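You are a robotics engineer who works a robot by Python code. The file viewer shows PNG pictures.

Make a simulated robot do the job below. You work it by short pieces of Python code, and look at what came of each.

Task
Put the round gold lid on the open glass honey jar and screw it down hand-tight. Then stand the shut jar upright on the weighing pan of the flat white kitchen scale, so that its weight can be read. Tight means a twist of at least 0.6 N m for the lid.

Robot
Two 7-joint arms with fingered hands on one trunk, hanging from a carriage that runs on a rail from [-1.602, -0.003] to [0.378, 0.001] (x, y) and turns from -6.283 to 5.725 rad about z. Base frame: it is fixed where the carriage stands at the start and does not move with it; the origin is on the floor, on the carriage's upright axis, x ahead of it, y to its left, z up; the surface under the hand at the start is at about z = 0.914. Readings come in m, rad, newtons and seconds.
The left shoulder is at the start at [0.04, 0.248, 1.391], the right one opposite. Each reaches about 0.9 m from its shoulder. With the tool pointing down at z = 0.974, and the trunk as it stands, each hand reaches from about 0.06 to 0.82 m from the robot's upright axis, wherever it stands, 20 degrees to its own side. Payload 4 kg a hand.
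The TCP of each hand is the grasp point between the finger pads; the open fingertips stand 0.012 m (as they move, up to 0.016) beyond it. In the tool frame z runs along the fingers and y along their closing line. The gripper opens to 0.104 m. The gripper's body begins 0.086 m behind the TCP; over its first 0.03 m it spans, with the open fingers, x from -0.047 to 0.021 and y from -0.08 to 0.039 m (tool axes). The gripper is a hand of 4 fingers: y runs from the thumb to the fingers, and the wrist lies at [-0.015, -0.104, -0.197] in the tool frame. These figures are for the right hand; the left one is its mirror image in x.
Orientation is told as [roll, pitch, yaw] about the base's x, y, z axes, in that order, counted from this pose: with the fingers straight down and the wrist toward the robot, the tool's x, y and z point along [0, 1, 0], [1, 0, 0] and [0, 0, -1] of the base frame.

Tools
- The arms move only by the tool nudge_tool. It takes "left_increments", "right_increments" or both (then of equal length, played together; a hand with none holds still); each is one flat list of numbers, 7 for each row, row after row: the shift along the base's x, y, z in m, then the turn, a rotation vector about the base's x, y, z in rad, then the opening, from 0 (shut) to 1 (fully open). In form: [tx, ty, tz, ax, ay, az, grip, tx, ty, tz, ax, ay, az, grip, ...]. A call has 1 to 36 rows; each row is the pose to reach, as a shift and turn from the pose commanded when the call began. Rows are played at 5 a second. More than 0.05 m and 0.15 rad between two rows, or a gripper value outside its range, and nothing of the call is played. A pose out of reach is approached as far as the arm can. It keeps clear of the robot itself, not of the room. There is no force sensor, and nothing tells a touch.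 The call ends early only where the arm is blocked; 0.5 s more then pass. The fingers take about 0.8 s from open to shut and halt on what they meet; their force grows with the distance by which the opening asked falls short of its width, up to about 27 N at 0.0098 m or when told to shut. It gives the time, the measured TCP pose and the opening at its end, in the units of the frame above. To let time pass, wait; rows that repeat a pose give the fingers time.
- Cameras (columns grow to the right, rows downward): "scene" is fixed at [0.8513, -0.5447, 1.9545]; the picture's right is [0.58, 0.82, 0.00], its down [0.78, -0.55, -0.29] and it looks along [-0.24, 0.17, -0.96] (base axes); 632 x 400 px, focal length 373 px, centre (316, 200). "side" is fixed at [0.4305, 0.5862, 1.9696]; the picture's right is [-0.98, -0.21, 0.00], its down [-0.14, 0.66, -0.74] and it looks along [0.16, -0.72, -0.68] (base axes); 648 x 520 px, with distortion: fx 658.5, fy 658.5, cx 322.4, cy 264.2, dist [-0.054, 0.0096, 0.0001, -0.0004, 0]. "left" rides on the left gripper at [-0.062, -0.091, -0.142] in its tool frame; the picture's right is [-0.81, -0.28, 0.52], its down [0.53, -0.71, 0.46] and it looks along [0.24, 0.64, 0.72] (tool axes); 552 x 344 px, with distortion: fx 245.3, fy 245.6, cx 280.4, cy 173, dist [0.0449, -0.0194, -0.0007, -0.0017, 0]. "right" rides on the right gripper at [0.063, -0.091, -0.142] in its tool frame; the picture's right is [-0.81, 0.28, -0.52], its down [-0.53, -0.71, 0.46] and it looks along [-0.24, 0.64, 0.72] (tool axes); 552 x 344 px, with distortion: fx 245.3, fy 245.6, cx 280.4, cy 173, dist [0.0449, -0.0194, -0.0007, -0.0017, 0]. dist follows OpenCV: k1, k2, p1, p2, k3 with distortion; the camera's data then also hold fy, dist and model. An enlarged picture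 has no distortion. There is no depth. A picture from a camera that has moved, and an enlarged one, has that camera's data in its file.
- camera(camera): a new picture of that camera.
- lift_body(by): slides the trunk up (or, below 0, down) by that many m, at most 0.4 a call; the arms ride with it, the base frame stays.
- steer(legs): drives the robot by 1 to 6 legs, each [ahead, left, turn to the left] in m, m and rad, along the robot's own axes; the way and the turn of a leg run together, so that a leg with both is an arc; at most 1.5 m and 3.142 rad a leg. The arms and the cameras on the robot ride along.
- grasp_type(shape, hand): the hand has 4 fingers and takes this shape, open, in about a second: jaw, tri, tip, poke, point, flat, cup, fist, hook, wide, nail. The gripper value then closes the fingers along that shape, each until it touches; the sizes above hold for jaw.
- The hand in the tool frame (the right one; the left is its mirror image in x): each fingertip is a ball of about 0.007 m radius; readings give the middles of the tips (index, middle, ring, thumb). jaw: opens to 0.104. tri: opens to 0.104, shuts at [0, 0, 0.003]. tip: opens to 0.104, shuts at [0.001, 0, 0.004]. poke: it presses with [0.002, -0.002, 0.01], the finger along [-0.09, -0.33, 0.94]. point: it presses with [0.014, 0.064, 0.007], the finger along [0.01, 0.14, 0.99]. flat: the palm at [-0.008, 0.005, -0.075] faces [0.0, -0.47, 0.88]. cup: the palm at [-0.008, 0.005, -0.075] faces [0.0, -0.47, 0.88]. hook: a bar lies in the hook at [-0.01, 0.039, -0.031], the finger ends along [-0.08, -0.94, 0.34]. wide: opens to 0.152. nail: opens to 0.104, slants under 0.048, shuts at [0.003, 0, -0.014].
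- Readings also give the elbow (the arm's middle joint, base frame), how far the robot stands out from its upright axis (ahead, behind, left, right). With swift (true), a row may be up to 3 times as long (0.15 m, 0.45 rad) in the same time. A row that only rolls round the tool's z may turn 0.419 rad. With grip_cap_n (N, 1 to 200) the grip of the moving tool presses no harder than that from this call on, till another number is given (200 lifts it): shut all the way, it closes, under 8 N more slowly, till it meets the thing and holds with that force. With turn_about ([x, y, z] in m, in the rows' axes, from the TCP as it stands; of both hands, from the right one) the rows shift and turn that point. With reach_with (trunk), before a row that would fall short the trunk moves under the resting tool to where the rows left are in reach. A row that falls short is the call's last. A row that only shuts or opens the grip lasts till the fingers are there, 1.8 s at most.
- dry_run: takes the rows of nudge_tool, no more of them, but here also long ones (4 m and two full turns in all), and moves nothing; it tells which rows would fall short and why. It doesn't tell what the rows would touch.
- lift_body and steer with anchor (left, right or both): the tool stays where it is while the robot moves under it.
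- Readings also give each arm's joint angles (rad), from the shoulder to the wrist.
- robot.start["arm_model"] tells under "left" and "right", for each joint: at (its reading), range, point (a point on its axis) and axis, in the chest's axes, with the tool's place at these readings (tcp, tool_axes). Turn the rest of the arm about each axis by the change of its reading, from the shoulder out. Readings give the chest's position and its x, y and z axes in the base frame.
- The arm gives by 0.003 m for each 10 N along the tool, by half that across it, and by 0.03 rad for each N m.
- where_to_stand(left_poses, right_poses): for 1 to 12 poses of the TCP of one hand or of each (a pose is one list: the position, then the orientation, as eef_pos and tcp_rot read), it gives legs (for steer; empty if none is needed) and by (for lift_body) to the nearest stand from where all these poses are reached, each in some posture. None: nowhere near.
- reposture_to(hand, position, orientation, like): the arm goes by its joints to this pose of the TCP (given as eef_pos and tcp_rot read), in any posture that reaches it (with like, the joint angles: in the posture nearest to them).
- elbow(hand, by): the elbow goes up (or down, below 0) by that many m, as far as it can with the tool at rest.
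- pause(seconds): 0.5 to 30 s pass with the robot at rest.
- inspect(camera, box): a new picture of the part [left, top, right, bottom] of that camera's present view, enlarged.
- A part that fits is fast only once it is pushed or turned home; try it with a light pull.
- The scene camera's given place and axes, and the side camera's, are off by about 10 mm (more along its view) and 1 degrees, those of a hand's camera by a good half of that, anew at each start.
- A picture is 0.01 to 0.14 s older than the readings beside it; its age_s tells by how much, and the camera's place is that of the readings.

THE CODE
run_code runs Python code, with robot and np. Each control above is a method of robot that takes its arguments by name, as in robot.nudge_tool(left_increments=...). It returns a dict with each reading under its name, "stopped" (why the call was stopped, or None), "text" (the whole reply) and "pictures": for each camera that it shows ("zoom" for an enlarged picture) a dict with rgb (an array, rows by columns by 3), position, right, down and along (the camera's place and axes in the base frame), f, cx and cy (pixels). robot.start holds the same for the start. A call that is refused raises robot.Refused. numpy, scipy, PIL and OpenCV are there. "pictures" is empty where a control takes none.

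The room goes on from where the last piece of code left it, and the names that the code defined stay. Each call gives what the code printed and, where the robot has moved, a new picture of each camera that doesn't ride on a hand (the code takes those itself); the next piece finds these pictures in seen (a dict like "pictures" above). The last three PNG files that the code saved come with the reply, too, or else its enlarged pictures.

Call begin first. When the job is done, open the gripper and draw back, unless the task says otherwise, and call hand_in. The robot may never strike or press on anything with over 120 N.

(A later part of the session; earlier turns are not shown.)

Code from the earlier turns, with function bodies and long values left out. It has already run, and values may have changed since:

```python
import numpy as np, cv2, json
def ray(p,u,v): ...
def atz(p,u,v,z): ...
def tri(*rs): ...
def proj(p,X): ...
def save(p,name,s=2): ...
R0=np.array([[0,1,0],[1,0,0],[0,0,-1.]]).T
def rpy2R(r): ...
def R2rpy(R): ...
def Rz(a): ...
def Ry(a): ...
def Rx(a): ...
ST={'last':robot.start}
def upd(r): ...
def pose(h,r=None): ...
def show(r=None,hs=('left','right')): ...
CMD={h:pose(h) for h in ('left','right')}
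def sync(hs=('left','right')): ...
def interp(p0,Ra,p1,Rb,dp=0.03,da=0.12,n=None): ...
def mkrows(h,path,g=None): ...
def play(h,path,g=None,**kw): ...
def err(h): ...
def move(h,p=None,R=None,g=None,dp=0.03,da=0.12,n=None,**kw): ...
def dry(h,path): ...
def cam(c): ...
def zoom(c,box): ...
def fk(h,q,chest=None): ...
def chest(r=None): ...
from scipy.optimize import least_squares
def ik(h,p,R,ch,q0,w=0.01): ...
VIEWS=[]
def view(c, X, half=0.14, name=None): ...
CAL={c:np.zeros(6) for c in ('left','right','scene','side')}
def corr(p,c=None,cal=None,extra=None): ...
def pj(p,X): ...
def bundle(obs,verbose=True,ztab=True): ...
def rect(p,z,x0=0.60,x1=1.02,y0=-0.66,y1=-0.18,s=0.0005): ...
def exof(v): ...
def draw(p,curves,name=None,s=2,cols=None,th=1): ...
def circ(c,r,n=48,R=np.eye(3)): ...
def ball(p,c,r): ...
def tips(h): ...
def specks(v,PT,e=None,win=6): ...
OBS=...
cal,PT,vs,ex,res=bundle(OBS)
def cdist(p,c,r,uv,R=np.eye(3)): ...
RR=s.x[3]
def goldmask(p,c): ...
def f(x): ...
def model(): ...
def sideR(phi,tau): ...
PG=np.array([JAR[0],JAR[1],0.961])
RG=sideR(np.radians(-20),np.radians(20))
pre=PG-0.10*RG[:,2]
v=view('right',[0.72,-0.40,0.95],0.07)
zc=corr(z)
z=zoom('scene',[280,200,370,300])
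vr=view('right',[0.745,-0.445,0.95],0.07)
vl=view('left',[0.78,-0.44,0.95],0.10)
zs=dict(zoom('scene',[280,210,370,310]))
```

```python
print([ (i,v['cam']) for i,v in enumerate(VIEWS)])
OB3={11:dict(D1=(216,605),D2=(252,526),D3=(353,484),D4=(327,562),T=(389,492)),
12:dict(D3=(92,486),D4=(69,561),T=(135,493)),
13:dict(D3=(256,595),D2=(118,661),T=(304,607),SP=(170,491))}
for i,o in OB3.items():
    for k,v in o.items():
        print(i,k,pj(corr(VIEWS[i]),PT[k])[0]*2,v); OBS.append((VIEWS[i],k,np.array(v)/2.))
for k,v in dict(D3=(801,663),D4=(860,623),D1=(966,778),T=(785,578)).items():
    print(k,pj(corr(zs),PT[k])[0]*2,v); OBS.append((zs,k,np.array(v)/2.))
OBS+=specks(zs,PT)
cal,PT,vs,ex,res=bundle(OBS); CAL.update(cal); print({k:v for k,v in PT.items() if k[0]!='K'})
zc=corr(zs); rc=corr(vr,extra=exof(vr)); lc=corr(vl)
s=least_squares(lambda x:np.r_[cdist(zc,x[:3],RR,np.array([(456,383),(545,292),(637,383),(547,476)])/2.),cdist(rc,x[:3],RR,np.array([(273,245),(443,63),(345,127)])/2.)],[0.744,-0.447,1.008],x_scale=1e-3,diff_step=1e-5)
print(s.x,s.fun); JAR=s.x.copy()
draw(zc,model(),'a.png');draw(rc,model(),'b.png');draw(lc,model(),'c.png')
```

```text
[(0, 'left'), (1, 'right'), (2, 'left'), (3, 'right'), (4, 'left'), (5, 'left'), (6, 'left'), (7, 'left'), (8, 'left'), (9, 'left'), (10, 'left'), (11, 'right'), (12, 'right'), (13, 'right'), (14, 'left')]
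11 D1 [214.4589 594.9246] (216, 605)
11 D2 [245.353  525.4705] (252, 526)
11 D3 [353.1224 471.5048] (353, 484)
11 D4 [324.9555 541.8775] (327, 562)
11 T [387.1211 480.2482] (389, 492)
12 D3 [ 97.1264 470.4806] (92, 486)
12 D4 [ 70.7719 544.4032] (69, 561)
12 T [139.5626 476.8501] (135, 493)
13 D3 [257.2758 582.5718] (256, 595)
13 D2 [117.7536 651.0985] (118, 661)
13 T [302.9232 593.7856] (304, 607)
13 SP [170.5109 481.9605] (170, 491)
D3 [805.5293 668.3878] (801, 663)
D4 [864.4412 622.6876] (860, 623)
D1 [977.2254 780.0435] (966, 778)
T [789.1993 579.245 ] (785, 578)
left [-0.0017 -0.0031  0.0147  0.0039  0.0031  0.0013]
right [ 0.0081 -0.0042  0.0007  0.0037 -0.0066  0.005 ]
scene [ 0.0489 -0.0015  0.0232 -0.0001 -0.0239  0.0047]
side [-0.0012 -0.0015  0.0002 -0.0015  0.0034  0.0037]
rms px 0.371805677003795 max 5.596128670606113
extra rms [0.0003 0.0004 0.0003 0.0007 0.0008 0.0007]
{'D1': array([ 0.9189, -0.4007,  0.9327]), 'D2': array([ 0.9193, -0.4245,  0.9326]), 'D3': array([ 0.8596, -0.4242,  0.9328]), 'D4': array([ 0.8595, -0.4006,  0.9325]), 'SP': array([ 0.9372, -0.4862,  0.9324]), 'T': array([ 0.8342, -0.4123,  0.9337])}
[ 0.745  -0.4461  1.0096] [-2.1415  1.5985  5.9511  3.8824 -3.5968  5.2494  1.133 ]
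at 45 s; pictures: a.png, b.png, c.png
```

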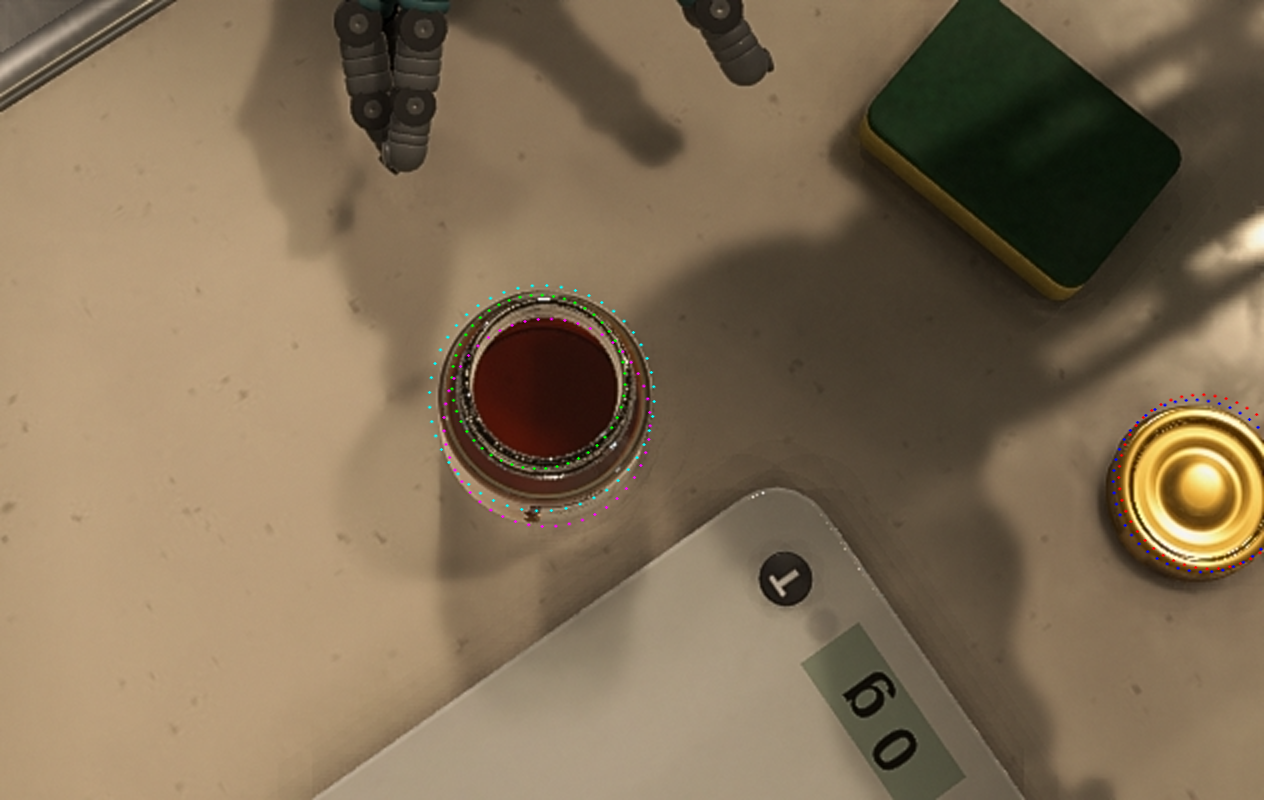

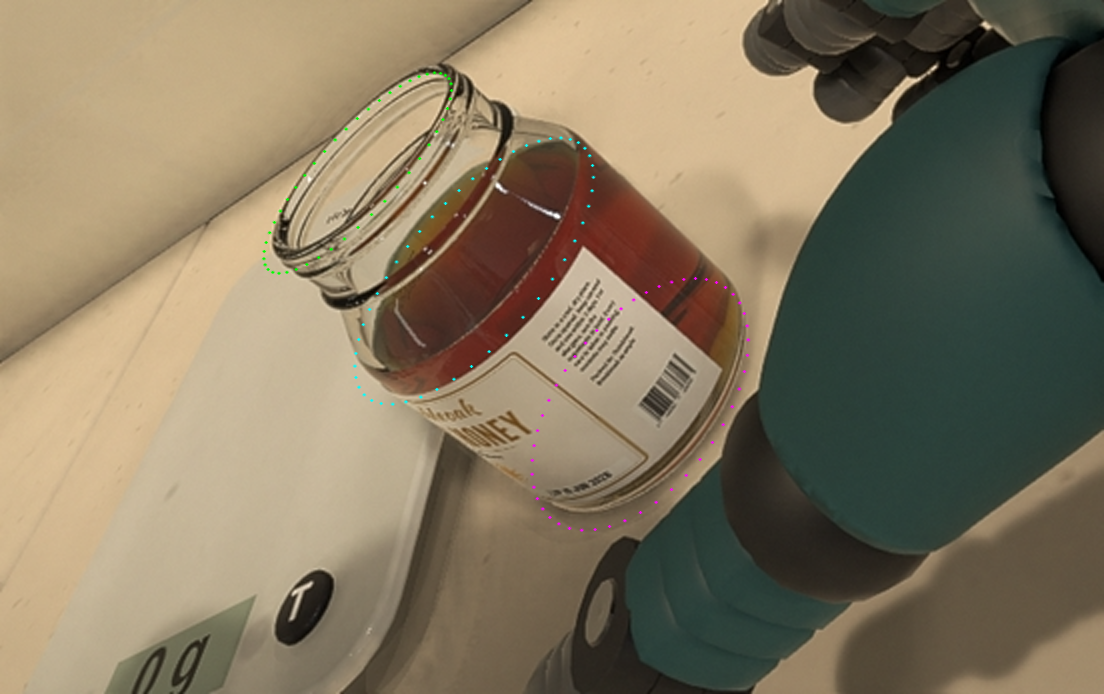

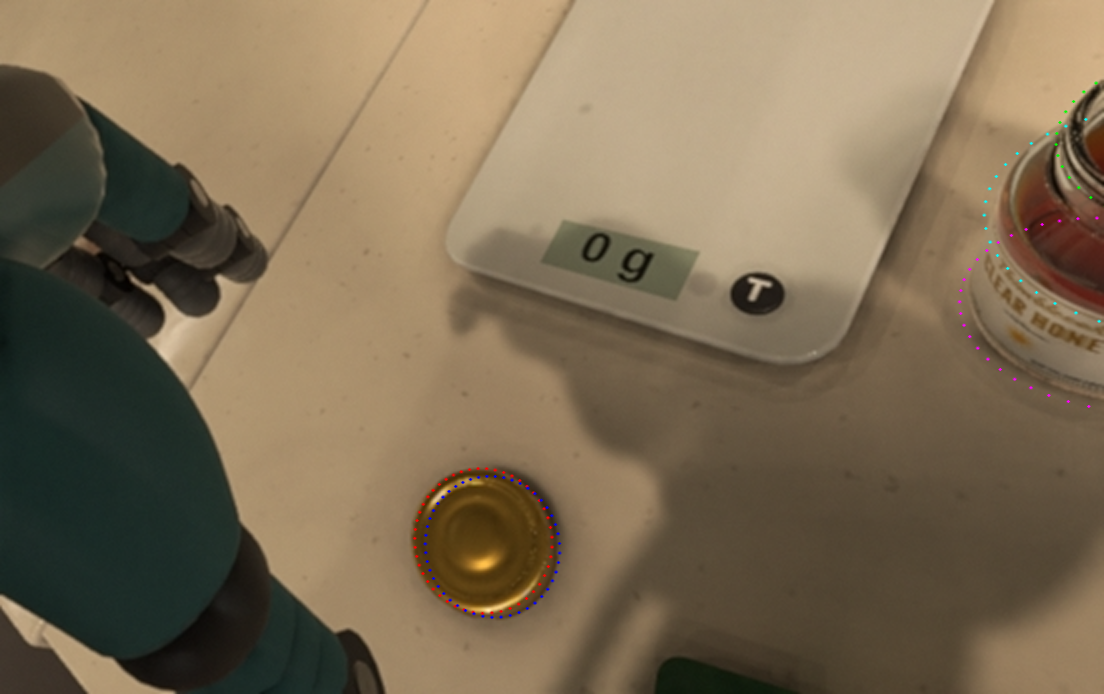

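```python
OBS=[o for o in OBS if not (o[0]['cam']=='scene' and len(o[1])==4)]
for k,v in dict(K1=(796,367),K2=(222,380),K3=(345,538)).items(): OBS.append((zs,k,np.array(v)/2.))
CAL['scene']=np.zeros(6)
cal,PT,vs,ex,res=bundle(OBS); CAL.update(cal)
for o,r_ in zip(OBS,res):
    if o[0]['cam']=='scene' or np.abs(r_).max()>2: print(o[0]['cam'],o[1],r_)
zw=dict(zoom('scene',[250,200,420,380])); zw['cam']='scene'
zc=corr(zs); K=np.array([v for k,v in PT.items() if k[0]=='K'])
draw(zc,[circ(k,0.003,12) for k in K],'a.png',cols=[(0,255,0)]*len(K),th=0.6)
```

```text
left [-0.0022 -0.0027  0.0143  0.0041  0.0032  0.0008]
right [ 0.0079 -0.0042 -0.0001  0.0039 -0.0063  0.0047]
scene [ 0.0091  0.0055  0.0268  0.0061  0.0159 -0.0044]
side [-0.0011 -0.0008 -0.0011 -0.0011  0.0033  0.0035]
rms px 0.9635036850420334 max 33.31937939353111
extra rms [0.0004 0.0004 0.0004 0.0007 0.0008 0.0007]
left K2 [-0.7764 -8.1846]
scene D3 [-0.6812 -1.9312]
scene D4 [-3.6354  0.087 ]
scene T [-0.5784  0.745 ]
right D2 [-2.0521  4.6333]
right D4 [ 0.2068 -3.9358]
scene D3 [0.2311 1.4068]
scene D4 [-0.415  -0.1705]
scene D1 [2.0894 0.0576]
scene T [-0.045   0.3199]
scene K1 [-2.8163 -1.5744]
scene K2 [33.3194 -1.5745]
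scene K3 [11.9811  3.7115]
at 45 s; pictures: a.png
```

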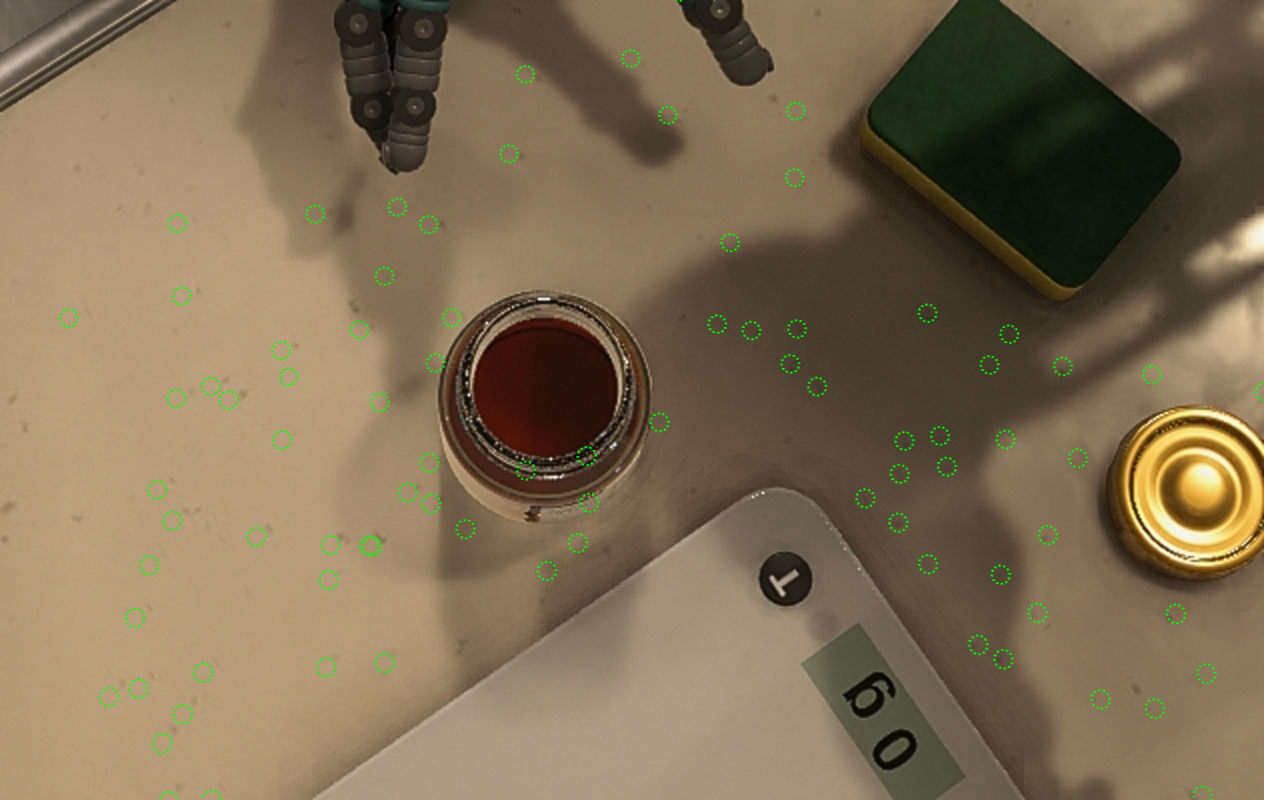

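```python
OBS=[o for o in OBS if not (o[1]=='K2' or (o[0]['cam']=='scene' and o[1]=='K3'))]
OBS=[o for o in OBS if not (o[0] is VIEWS[11] and o[1] in('D2','D4'))]
OBS.append((zs,'K3',np.array([384,540])/2.))
def pnp(ob,c):
    def f(x):
        cal=dict(CAL); cal[c]=x
        return np.r_[np.concatenate([pj(corr(o[0],cal=cal),PT[o[1]])[0]-o[2] for o in ob])/0.7,x/np.r_[.01,.01,.02,[.015]*3]]
    s=least_squares(f,CAL[c],x_scale=1e-3,loss='soft_l1'); return s.x,s.fun[:-6]*0.7
ob=[o for o in OBS if o[0]['cam']=='scene']
CAL['scene'],r_=pnp(ob,'scene'); print(CAL['scene'],r_.std())
for it in range(3):
    sp=specks(zs,PT)+specks(zw,PT)
    CAL['scene'],r_=pnp(ob+sp,'scene'); print(len(sp),CAL['scene'],r_.std(),np.median(np.abs(r_)))
OBS+=sp
cal,PT,vs,ex,res=bundle(OBS); CAL.update(cal)
zc=corr(zs); rc=corr(vr,extra=exof(vr)); lc=corr(vl)
s=least_squares(lambda x:np.r_[cdist(zc,x[:3],x[3],np.array([(456,383),(545,292),(637,383),(547,476)])/2.),cdist(rc,x[:3],x[3],np.array([(273,245),(443,63),(345,127)])/2.)],[0.744,-0.447,1.008,RR],x_scale=1e-3,diff_step=1e-5)
print(s.x,s.fun); JAR=s.x[:3].copy()
K=np.array([v for k,v in PT.items() if k[0]=='K'])
draw(zc,model()+[circ(k,0.003,12) for k in K],'a.png',cols=[(0,255,0)]*(5+len(K)),th=0.7);draw(rc,model(),'b.png');draw(lc,model(),'c.png')
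```

```text
[ 0.0142 -0.0029  0.0054  0.0013  0.0052 -0.0169] 1.1539528136743729
131 [ 0.0022 -0.003   0.0084  0.0002  0.017  -0.0201] 0.4095287417237279 0.10758927887232517
130 [ 0.0025 -0.0031  0.0084  0.0001  0.0167 -0.02  ] 0.38378579670632307 0.09987600393262142
130 [ 0.0025 -0.0032  0.0084  0.0001  0.0167 -0.02  ] 0.3835988599730773 0.10136852105502213
left [-0.0016 -0.0031  0.0147  0.0038  0.0028  0.0008]
right [ 0.0081 -0.004   0.0006  0.0043 -0.0063  0.0048]
scene [ 0.0008 -0.0025  0.0092  0.0004  0.0179 -0.0205]
side [-0.0006 -0.001   0.0003 -0.0011  0.0031  0.0034]
rms px 0.2515808645215529 max 3.928316428126834
extra rms [0.0003 0.0004 0.0003 0.0007 0.0008 0.0007]
[ 0.7441 -0.4493  1.0084  0.0285] [-0.1578  0.5821 -0.1362  0.4829 -0.6879 -0.8163  1.3459]
at 45 s; pictures: a.png, b.png, c.png
```

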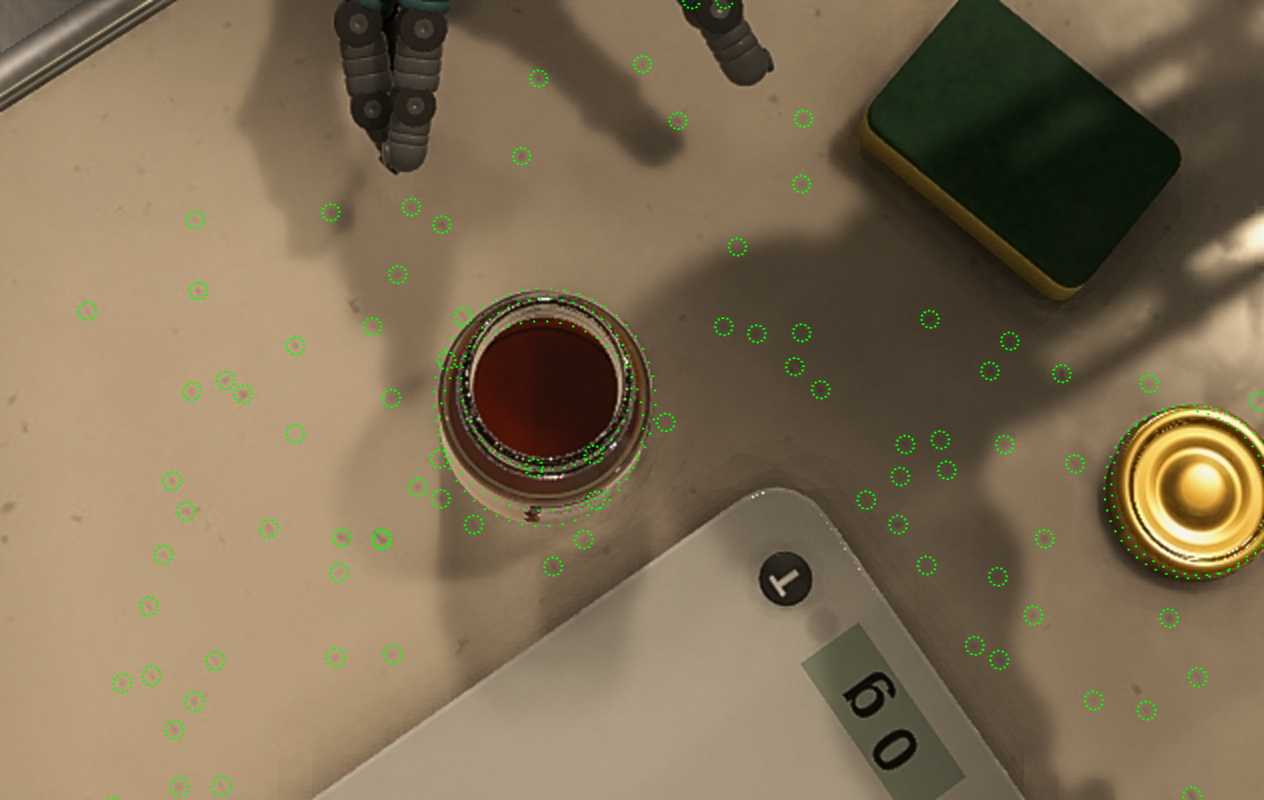

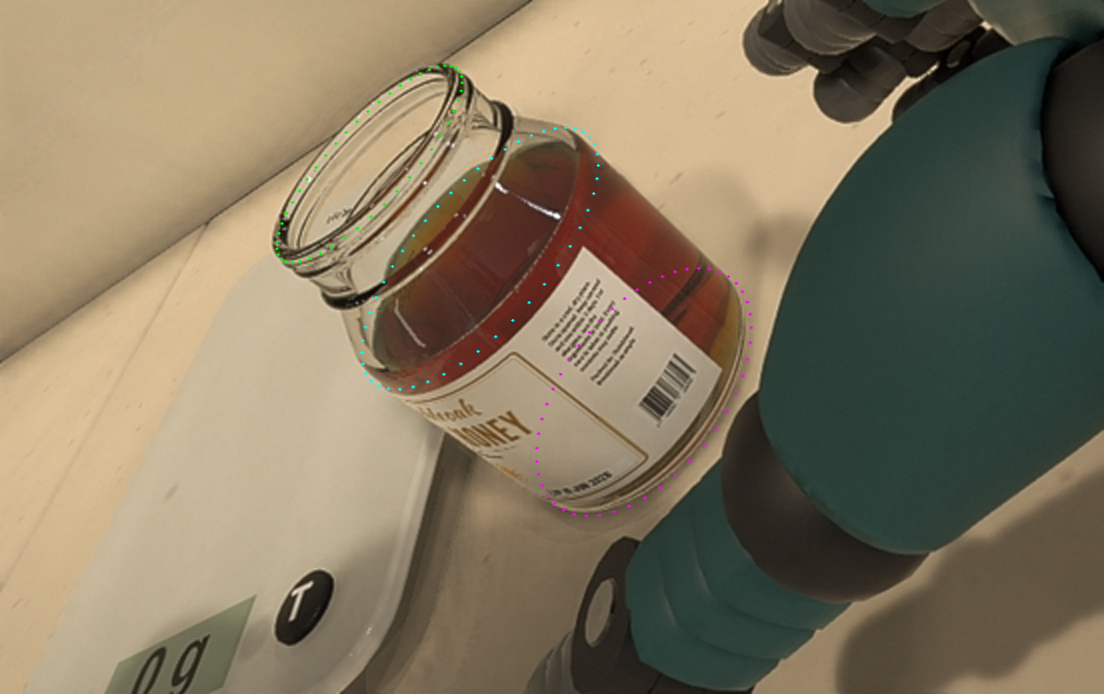

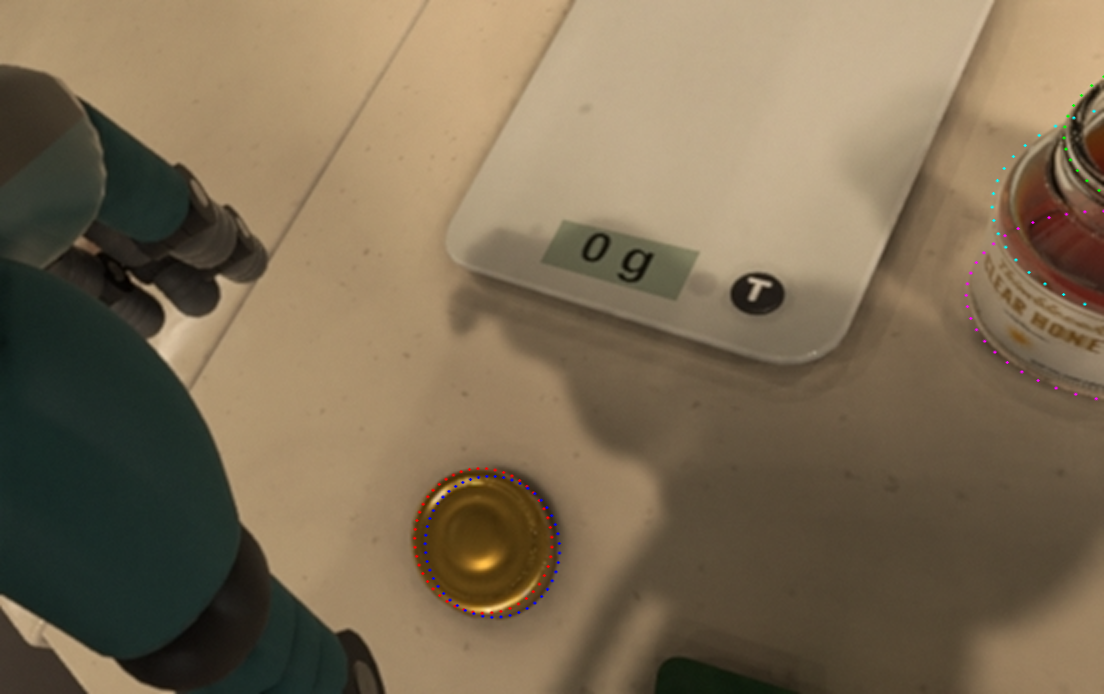

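```python
PG=np.array([JAR[0],JAR[1],0.961])
q=np.array(ST['last']['right_joint angles'])
for cz in (1.436,1.38):
  ch=(np.array([0.3692,0.0007,cz]),chest()[1])
  for phi,tau in [(-20,20),(-20,14),(-30,14),(-10,14)]:
    R=sideR(np.radians(phi),np.radians(tau))
    qq,e1,e2=ik('right',PG,R,ch,q); pts=fk('right',qq,ch)[2]
    print(cz,phi,tau,qq,round(e1,4),round(e2,3),'elbow',pts[3],'wrist',pts[5])
for cz in (1.436,1.38):
  ch=(np.array([0.3692,0.0007,cz]),chest()[1])
  for sgn in (1,-1):
    q=np.array(ST['last']['left_joint angles'])
    for yaw in -1.2+sgn*np.arange(0,2.4,0.3):
        q,e1,e2=ik('left',np.array([JAR[0],JAR[1],1.008]),Rz(yaw)@R0,ch,q); pts=fk('left',q,ch)[2]
        print(cz,round(yaw,2),q,round(e1,4),round(e2,3),'elbow',pts[3])
        if e1>0.002: break
```

```text
1.436 -20 20 [ 0.2364 -0.0592 -0.8592  1.1296 -1.2681 -0.8265  2.999 ] 0.0 0.0 elbow [ 0.2719 -0.2254  1.1271] wrist [ 0.6008 -0.2861  1.0144]
1.436 -20 14 [ 0.0909 -0.1988 -0.571   1.1529 -1.5698 -0.6163  3.002 ] 0.0058 0.07 elbow [ 0.2811 -0.1705  1.1249] wrist [ 0.5952 -0.2878  1.0146]
1.436 -30 14 [ 0.115  -0.2725 -0.582   1.0866 -1.5701 -0.8118  3.002 ] 0.0089 0.101 elbow [ 0.3041 -0.1632  1.133 ] wrist [ 0.6228 -0.2672  1.0226]
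1.436 -10 14 [ 0.0837 -0.1347 -0.5432  1.1963 -1.5693 -0.4054  3.002 ] 0.0041 0.051 elbow [ 0.2628 -0.181   1.1199] wrist [ 0.5702 -0.3144  1.0092]
1.38 -20 20 [ 0.1974 -0.0319 -0.8256  1.3499 -1.1356 -0.8615  2.7672] 0.0 0.0 elbow [ 0.2578 -0.2213  1.0668] wrist [ 0.6008 -0.2861  1.0144]
1.38 -20 14 [ 0.207  -0.0196 -0.8536  1.296  -1.2751 -0.8412  2.9828] 0.0 0.0 elbow [ 0.2564 -0.2252  1.0671] wrist [ 0.5966 -0.2845  0.9942]
1.38 -30 14 [ 0.105  -0.2507 -0.6351  1.1963 -1.5639 -0.8685  3.002 ] 0.0005 0.006 elbow [ 0.2975 -0.163   1.0745] wrist [ 0.6271 -0.2617  0.996 ]
1.38 -10 14 [ 0.2205  0.0828 -0.8616  1.3618 -1.1897 -0.6586  2.942 ] 0.0 0.0 elbow [ 0.2311 -0.2471  1.0669] wrist [ 0.5702 -0.3126  0.9942]
1.436 -1.2 [ 0.476   0.2726 -0.7171  1.5755  0.2036 -1.1941  0.5193] 0.0 0.0 elbow [0.7467 0.0028 1.164 ]
1.436 -0.9 [ 0.4559  0.1835 -0.7057  1.5562 -0.0246 -1.3294  0.8006] 0.0 0.0 elbow [ 0.7213 -0.0101  1.1566]
1.436 -0.6 [ 0.4629  0.0861 -0.6966  1.4904 -0.2034 -1.4751  1.0522] 0.0 0.0 elbow [ 0.6969 -0.03    1.1558]
1.436 -0.3 [ 0.4929 -0.0161 -0.6754  1.3813 -0.336  -1.6169  1.2864] 0.0 0.0 elbow [ 0.6742 -0.0549  1.1618]
1.436 0.0 [ 0.5447 -0.1191 -0.632   1.233  -0.4263 -1.7436  1.5163] 0.0 0.0 elbow [ 0.6543 -0.0831  1.1752]
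1.436 0.3 [ 0.6215 -0.2178 -0.5597  1.0468 -0.4756 -1.8458  1.7549] 0.0 0.0 elbow [ 0.6388 -0.1131  1.1965]
1.436 0.6 [ 0.7328 -0.3054 -0.4556  0.8163 -0.4806 -1.9127  2.0155] 0.0 0.0 elbow [ 0.6302 -0.1443  1.2275]
1.436 0.9 [ 0.912  -0.375  -0.3216  0.4906 -0.4241 -1.9137  2.3156] 0.0 0.0 elbow [ 0.6316 -0.1781  1.2765]
1.436 -1.2 [ 0.476   0.2726 -0.7171  1.5755  0.2036 -1.1941  0.5193] 0.0 0.0 elbow [0.7467 0.0028 1.164 ]
1.436 -1.5 [ 0.5204  0.3412 -0.7346  1.547   0.4739 -1.0902  0.1896] 0.0 0.0 elbow [0.7694 0.007  1.1761]
1.436 -1.8 [ 0.5763  0.3702 -0.7441  1.4724  0.7588 -1.0533 -0.1983] 0.0 0.0 elbow [0.7837 0.0014 1.1884]
1.436 -2.1 [ 0.6383  0.3542 -0.7394  1.3555  1.0065 -1.1074 -0.6054] 0.0 0.0 elbow [ 0.7885 -0.0146  1.1994]
1.436 -2.4 [ 0.7151  0.306  -0.7385  1.1998  1.181  -1.2297 -0.9813] 0.0 0.0 elbow [ 0.787  -0.0399  1.2126]
1.436 -2.7 [ 0.811   0.2347 -0.7557  1.006   1.2836 -1.3802 -1.322 ] 0.0 0.0 elbow [ 0.7808 -0.0723  1.2315]
1.436 -3.0 [ 0.9254  0.1374 -0.7928  0.7643  1.3262 -1.5291 -1.6533] 0.0 0.0 elbow [ 0.7674 -0.1104  1.2581]
1.436 -3.3 [ 1.0811 -0.0238 -0.8445  0.3874  1.3127 -1.6452 -2.0381] 0.0 0.0 elbow [ 0.7356 -0.1592  1.3017]
1.38 -1.2 [ 0.5264  0.2807 -0.6917  1.6751  0.2456 -1.3304  0.512 ] 0.0 0.0 elbow [ 0.7568 -0.0068  1.1177]
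1.38 -0.9 [ 0.5142  0.1968 -0.6962  1.6561  0.0265 -1.4645  0.7816] 0.0 0.0 elbow [ 0.7338 -0.0209  1.1112]
1.38 -0.6 [ 0.5245  0.1032 -0.6987  1.5914 -0.1501 -1.6091  1.0229] 0.0 0.0 elbow [ 0.7108 -0.041   1.1107]
1.38 -0.3 [ 0.5531  0.0041 -0.6863  1.4854 -0.2857 -1.7496  1.2475] 0.0 0.0 elbow [ 0.6884 -0.065   1.1164]
1.38 0.0 [ 0.5981 -0.0968 -0.6495  1.3435 -0.3836 -1.8754  1.4677] 0.0 0.0 elbow [ 0.6676 -0.0911  1.1284]
1.38 0.3 [ 0.6613 -0.1949 -0.5822  1.1704 -0.4455 -1.979   1.696 ] 0.0 0.0 elbow [ 0.65   -0.118   1.1472]
1.38 0.6 [ 0.7102 -0.3693 -0.3243  0.9679 -0.6782 -2.0071  1.864 ] 0.0 0.0 elbow [ 0.6127 -0.1465  1.1723]
1.38 0.9 [ 0.9691 -0.4014 -0.2421  0.5256 -0.5056 -2.0071  2.2469] 0.0116 0.019 elbow [ 0.6307 -0.187   1.2372]
1.38 -1.2 [ 0.5264  0.2807 -0.6917  1.6751  0.2456 -1.3304  0.512 ] 0.0 0.0 elbow [ 0.7568 -0.0068  1.1177]
1.38 -1.5 [ 0.5587  0.3427 -0.6887  1.647   0.4968 -1.229   0.1978] 0.0 0.0 elbow [ 0.7763 -0.0008  1.1279]
1.38 -1.8 [ 0.6055  0.3699 -0.6846  1.5739  0.7573 -1.1908 -0.1622] 0.0 0.0 elbow [ 0.7891 -0.0046  1.1391]
1.38 -2.1 [ 0.6644  0.3585 -0.6785  1.4604  0.9876 -1.2336 -0.5379] 0.0 0.0 elbow [ 0.7943 -0.0186  1.1502]
1.38 -2.4 [ 0.7391  0.3181 -0.6813  1.3122  1.1588 -1.3407 -0.8925] 0.0 0.0 elbow [ 0.7941 -0.0414  1.1639]
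1.38 -2.7 [ 0.8305  0.2576 -0.7023  1.1334  1.2673 -1.4795 -1.2192] 0.0 0.0 elbow [ 0.7898 -0.0705  1.1823]
1.38 -3.0 [ 0.9354  0.1785 -0.7435  0.925   1.3203 -1.6237 -1.5337] 0.0 0.0 elbow [ 0.7801 -0.1035  1.2065]
1.38 -3.3 [ 1.0522  0.0746 -0.8039  0.6761  1.3241 -1.7525 -1.8612] 0.0 0.0 elbow [ 0.7617 -0.1392  1.2374]
at 45 s; pictures: none, as the robot has not moved
```

```python
def jarpos(z=0.98):
    p=dict(zoom('scene',[280,210,370,310])); p['cam']='scene'; p=corr(p)
    im=cv2.GaussianBlur(p['rgb'],(0,0),1).astype(int)
    m=((im[...,0]>1.9*im[...,1]+3)&(im[...,0]>28)).astype(np.uint8)
    m=cv2.morphologyEx(m,cv2.MORPH_OPEN,np.ones((5,5)))
    n,lab,st,ce=cv2.connectedComponentsWithStats(m); j=1+st[1:,4].argmax()
    return atz(p,*(ce[j]+0.5),1.008)[:2],st[j,4],p
j0,a0,_=jarpos(); print(j0,a0)
r=upd(robot.lift_body(by=-0.05,anchor='both')); show(); sync()
print(jarpos()[:2])
RG=sideR(np.radians(-20),np.radians(21))
PG=np.array([JAR[0],JAR[1],0.961])+0.003*RG[:,1]*-1
print(PG, PG-0.085*RG[:,2])
move('right',PG-0.085*RG[:,2],RG,dp=0.008); show(hs=['right']); print(jarpos()[:2])
for d in (0.065,0.045):
    move('right',PG-d*RG[:,2],RG,dp=0.005); j,a,p=jarpos(); print(j,a)
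    if np.linalg.norm(j-j0)>0.003: break
draw(p,model()[:3]+[ball(p,t,0.007) for t in tips('right')],'a.png',2)
show(hs=['right'])
```

```text
[ 0.745  -0.4505] 3753
left pos [0.8696, -0.2699, 1.0995] rot [0.0, -0.001, -0.603] w 0.1035 elbow [0.8077, 0.1158, 1.1362] q [0.295, 0.625, -0.353, 2.171, 0.237, -1.737, 0.89]
right pos [0.6676, -0.3885, 0.9794] rot [1.22, 0.0, -1.924] w 0.1033 elbow [0.1758, -0.1841, 1.0639] q [-0.033, 0.126, -0.88, 1.695, -1.171, -0.958, 2.717]
clock 46.1 robot [0.3707, -0.001, -0.988] chest [0.3697, 0.0015, 1.3869]
(array([ 0.745 , -0.4505]), np.int32(3764))
[ 0.7451 -0.4465  0.961 ] [ 0.6705 -0.4194  0.9915]
right -> [0.6709, -0.4176, 0.9911] [1.211, 0.003, -1.923] w 0.1033 err [ 0.0004  0.0018 -0.0004] [ 0.0005 -0.0073 -0.0031]
right pos [0.6709, -0.4176, 0.9911] rot [1.211, 0.003, -1.923] w 0.1033 elbow [0.1804, -0.1984, 1.0645] q [0.007, 0.133, -0.831, 1.707, -1.082, -0.929, 2.646]
clock 47.6 robot [0.3707, -0.001, -0.988] chest [0.3697, 0.0015, 1.3868]
(array([ 0.745 , -0.4505]), np.int32(3764))
right -> [0.6875, -0.4257, 0.9841] [1.211, 0.002, -1.923] w 0.1033 err [-0.0006  0.0001 -0.0002] [-0.0004 -0.007  -0.0031]
[ 0.745  -0.4506] 3756
right -> [0.7066, -0.4306, 0.9778] [1.213, 0.002, -1.923] w 0.1033 err [0.001  0.0015 0.0007] [-0.0011 -0.0089 -0.0031]
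[ 0.745  -0.4506] 3749
right pos [0.7066, -0.4306, 0.9778] rot [1.213, 0.002, -1.923] w 0.1033 elbow [0.2191, -0.207, 1.0641] q [0.089, 0.047, -0.826, 1.539, -1.11, -0.895, 2.693]
clock 50.1 robot [0.3707, -0.001, -0.988] chest [0.3699, 0.0014, 1.3868]
at 50 s; pictures: scene, side, a.png
```

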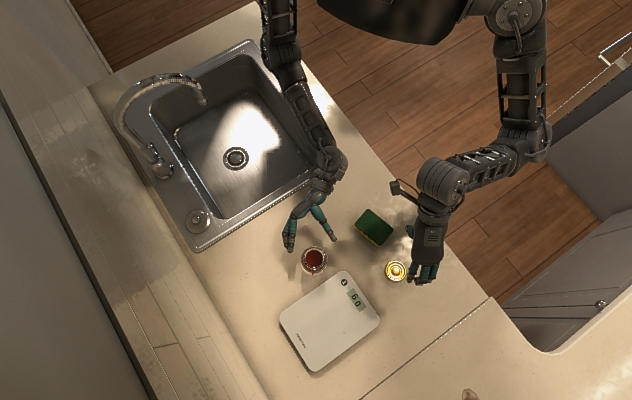

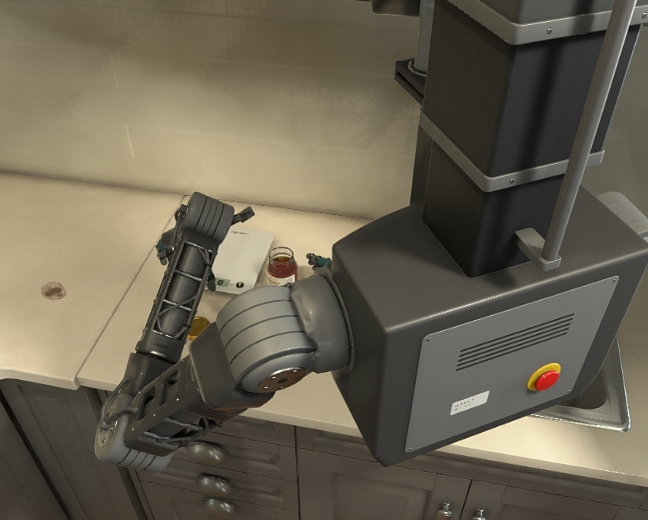

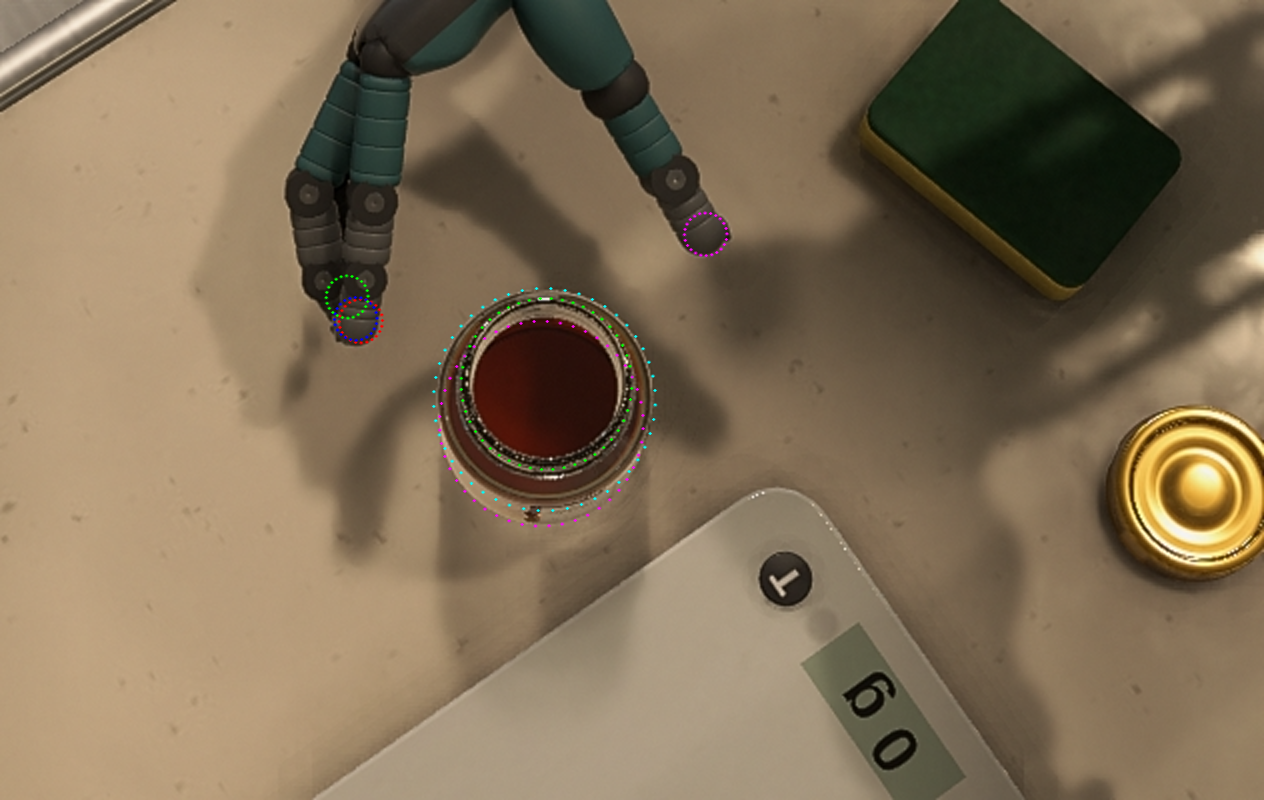

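```python
PG=np.array([JAR[0],JAR[1],0.961])+0.001*RG[:,1]
for d in (0.035,0.022,0.01,0.0):
    move('right',PG-d*RG[:,2],RG,dp=0.005); j,a,p=jarpos(); print(j,a)
    if np.linalg.norm(j-j0)>0.003: break
draw(p,model()[:3]+[ball(p,t,0.007) for t in tips('right')],'a.png',2)
show(hs=['right'])
v=view('right',[0.745,-0.45,0.96],0.07); draw(corr(v),model()[:3],'b.png')
```

```text
right -> [0.7139, -0.4384, 0.974] [1.211, 0.002, -1.923] w 0.1033 err [0.0009 0.0007 0.0005] [-0.0004 -0.007  -0.0031]
[ 0.745  -0.4506] 3733
right -> [0.7244, -0.4419, 0.969] [1.211, 0.003, -1.923] w 0.1033 err [-0.      0.0013  0.0001] [ 0.0005 -0.0073 -0.0031]
[ 0.7451 -0.4505] 3737
right -> [0.7343, -0.4472, 0.9653] [1.211, 0.002, -1.923] w 0.1033 err [-0.0007 -0.0001  0.0007] [-0.0004 -0.007  -0.0031]
[ 0.7451 -0.4505] 3733
right -> [0.7422, -0.4485, 0.9602] [1.213, 0.002, -1.923] w 0.1033 err [-0.0015  0.0018 -0.0008] [-0.0011 -0.0089 -0.0031]
[ 0.745  -0.4505] 3729
right pos [0.7422, -0.4485, 0.9602] rot [1.213, 0.002, -1.923] w 0.1033 elbow [0.2592, -0.2207, 1.074] q [0.199, -0.031, -0.829, 1.339, -1.131, -0.866, 2.772]
clock 54.0 robot [0.3707, -0.001, -0.988] chest [0.3697, 0.0007, 1.3861]
at 54 s; pictures: scene, side, a.png, b.png
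```

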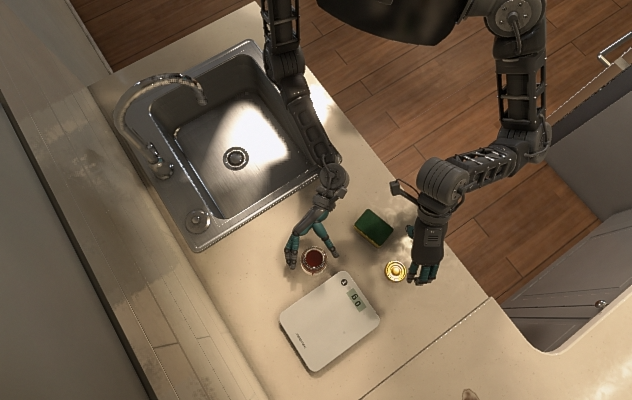

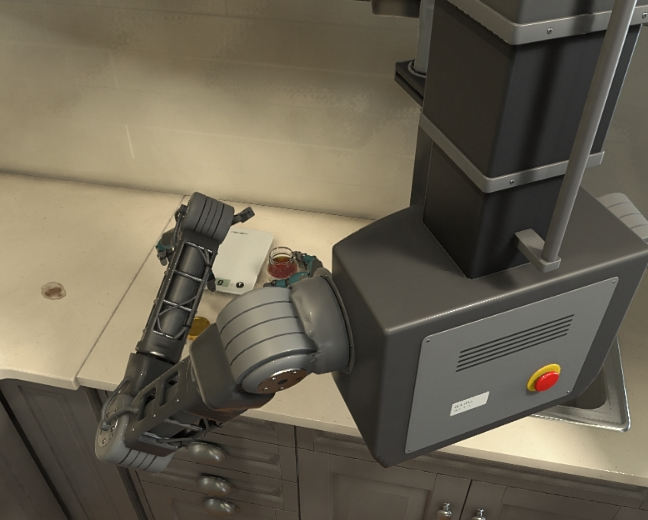

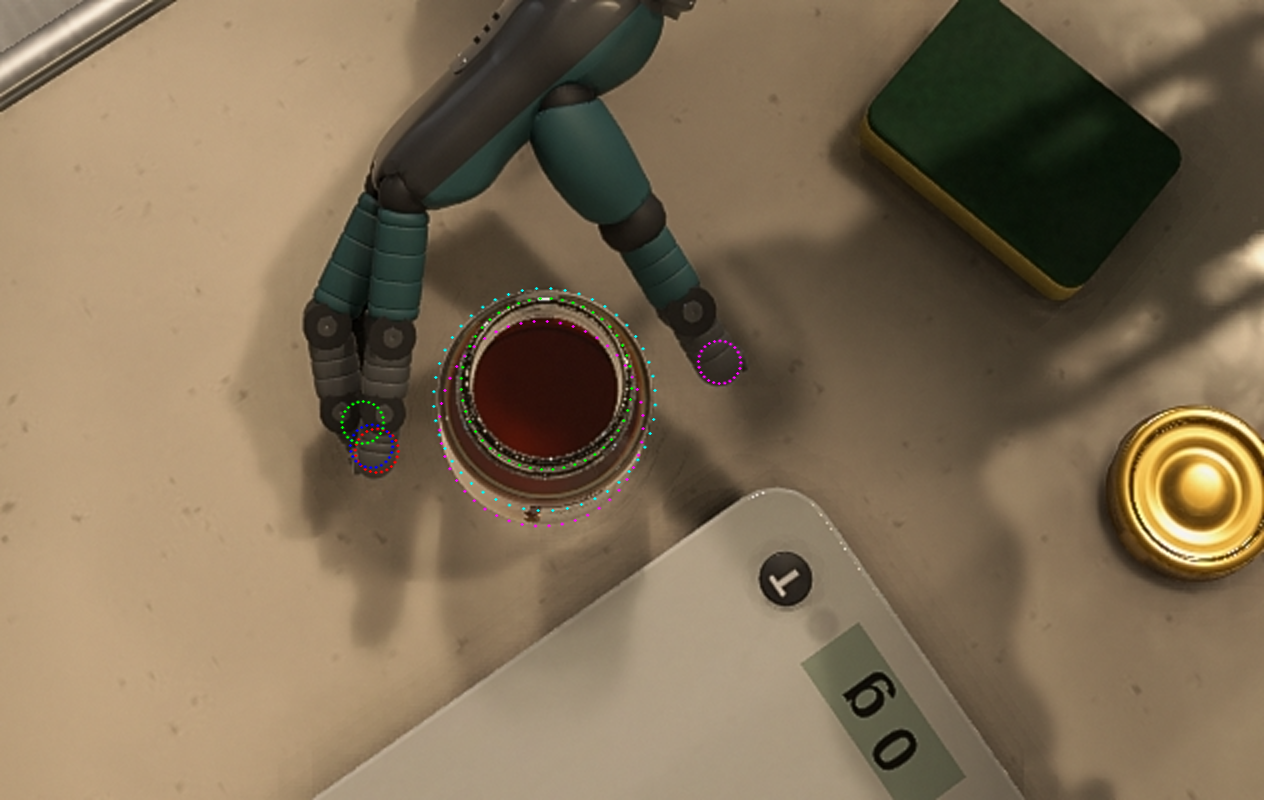

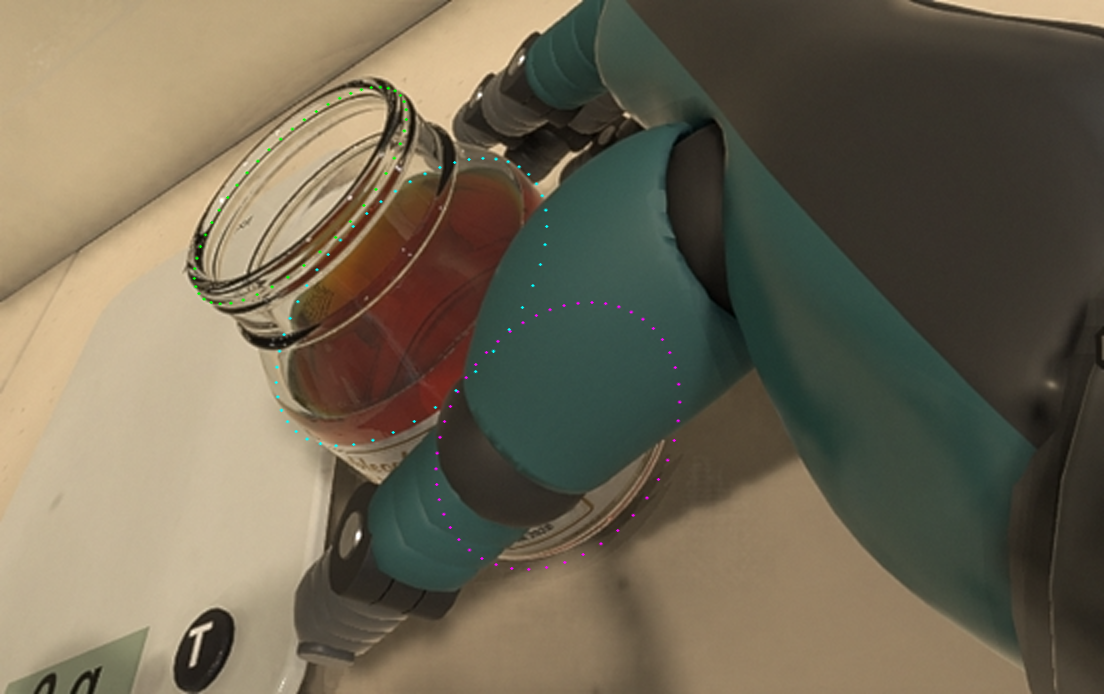

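```python
def grip(h,gs,**kw):
    r=play(h,[CMD[h]]*len(gs),list(gs),**kw); print(h,'w',r[h+'_width'],'tips',r[h+'_fingertips'],'err',*err(h)); return r
grip('right',[0.93,0.86,0.80,0.80],grip_cap_n=5); print(jarpos()[:2])
grip('right',[0.76,0.72,0.68,0.64,0.6,0.6],grip_cap_n=5); j,a,p=jarpos(); print(j,a)
draw(p,model()[:3]+[ball(p,t,0.007) for t in tips('right')],'a.png',2)
v=view('right',[0.745,-0.45,0.96],0.07); draw(corr(v),model()[:3],'b.png')
```

```text
right w 0.0869 tips [[0.0062, 0.0482, 0.0064], [-0.0107, 0.0488, 0.0037], [-0.0268, 0.0492, -0.0005], [0.0001, -0.0493, 0.0034]] err [-0.0018  0.002  -0.0009] [-0.0004 -0.007  -0.0031]
(array([ 0.745 , -0.4505]), np.int32(3722))
right w 0.0646 tips [[0.0063, 0.0381, 0.0032], [-0.0108, 0.0396, 0.0042], [-0.0276, 0.0384, 0.0003], [0.0, -0.0404, 0.0025]] err [-0.0017  0.0019 -0.0009] [-0.0004 -0.007  -0.0031]
[ 0.7449 -0.451 ] 3728
at 59 s; pictures: scene, side, a.png, b.png
```

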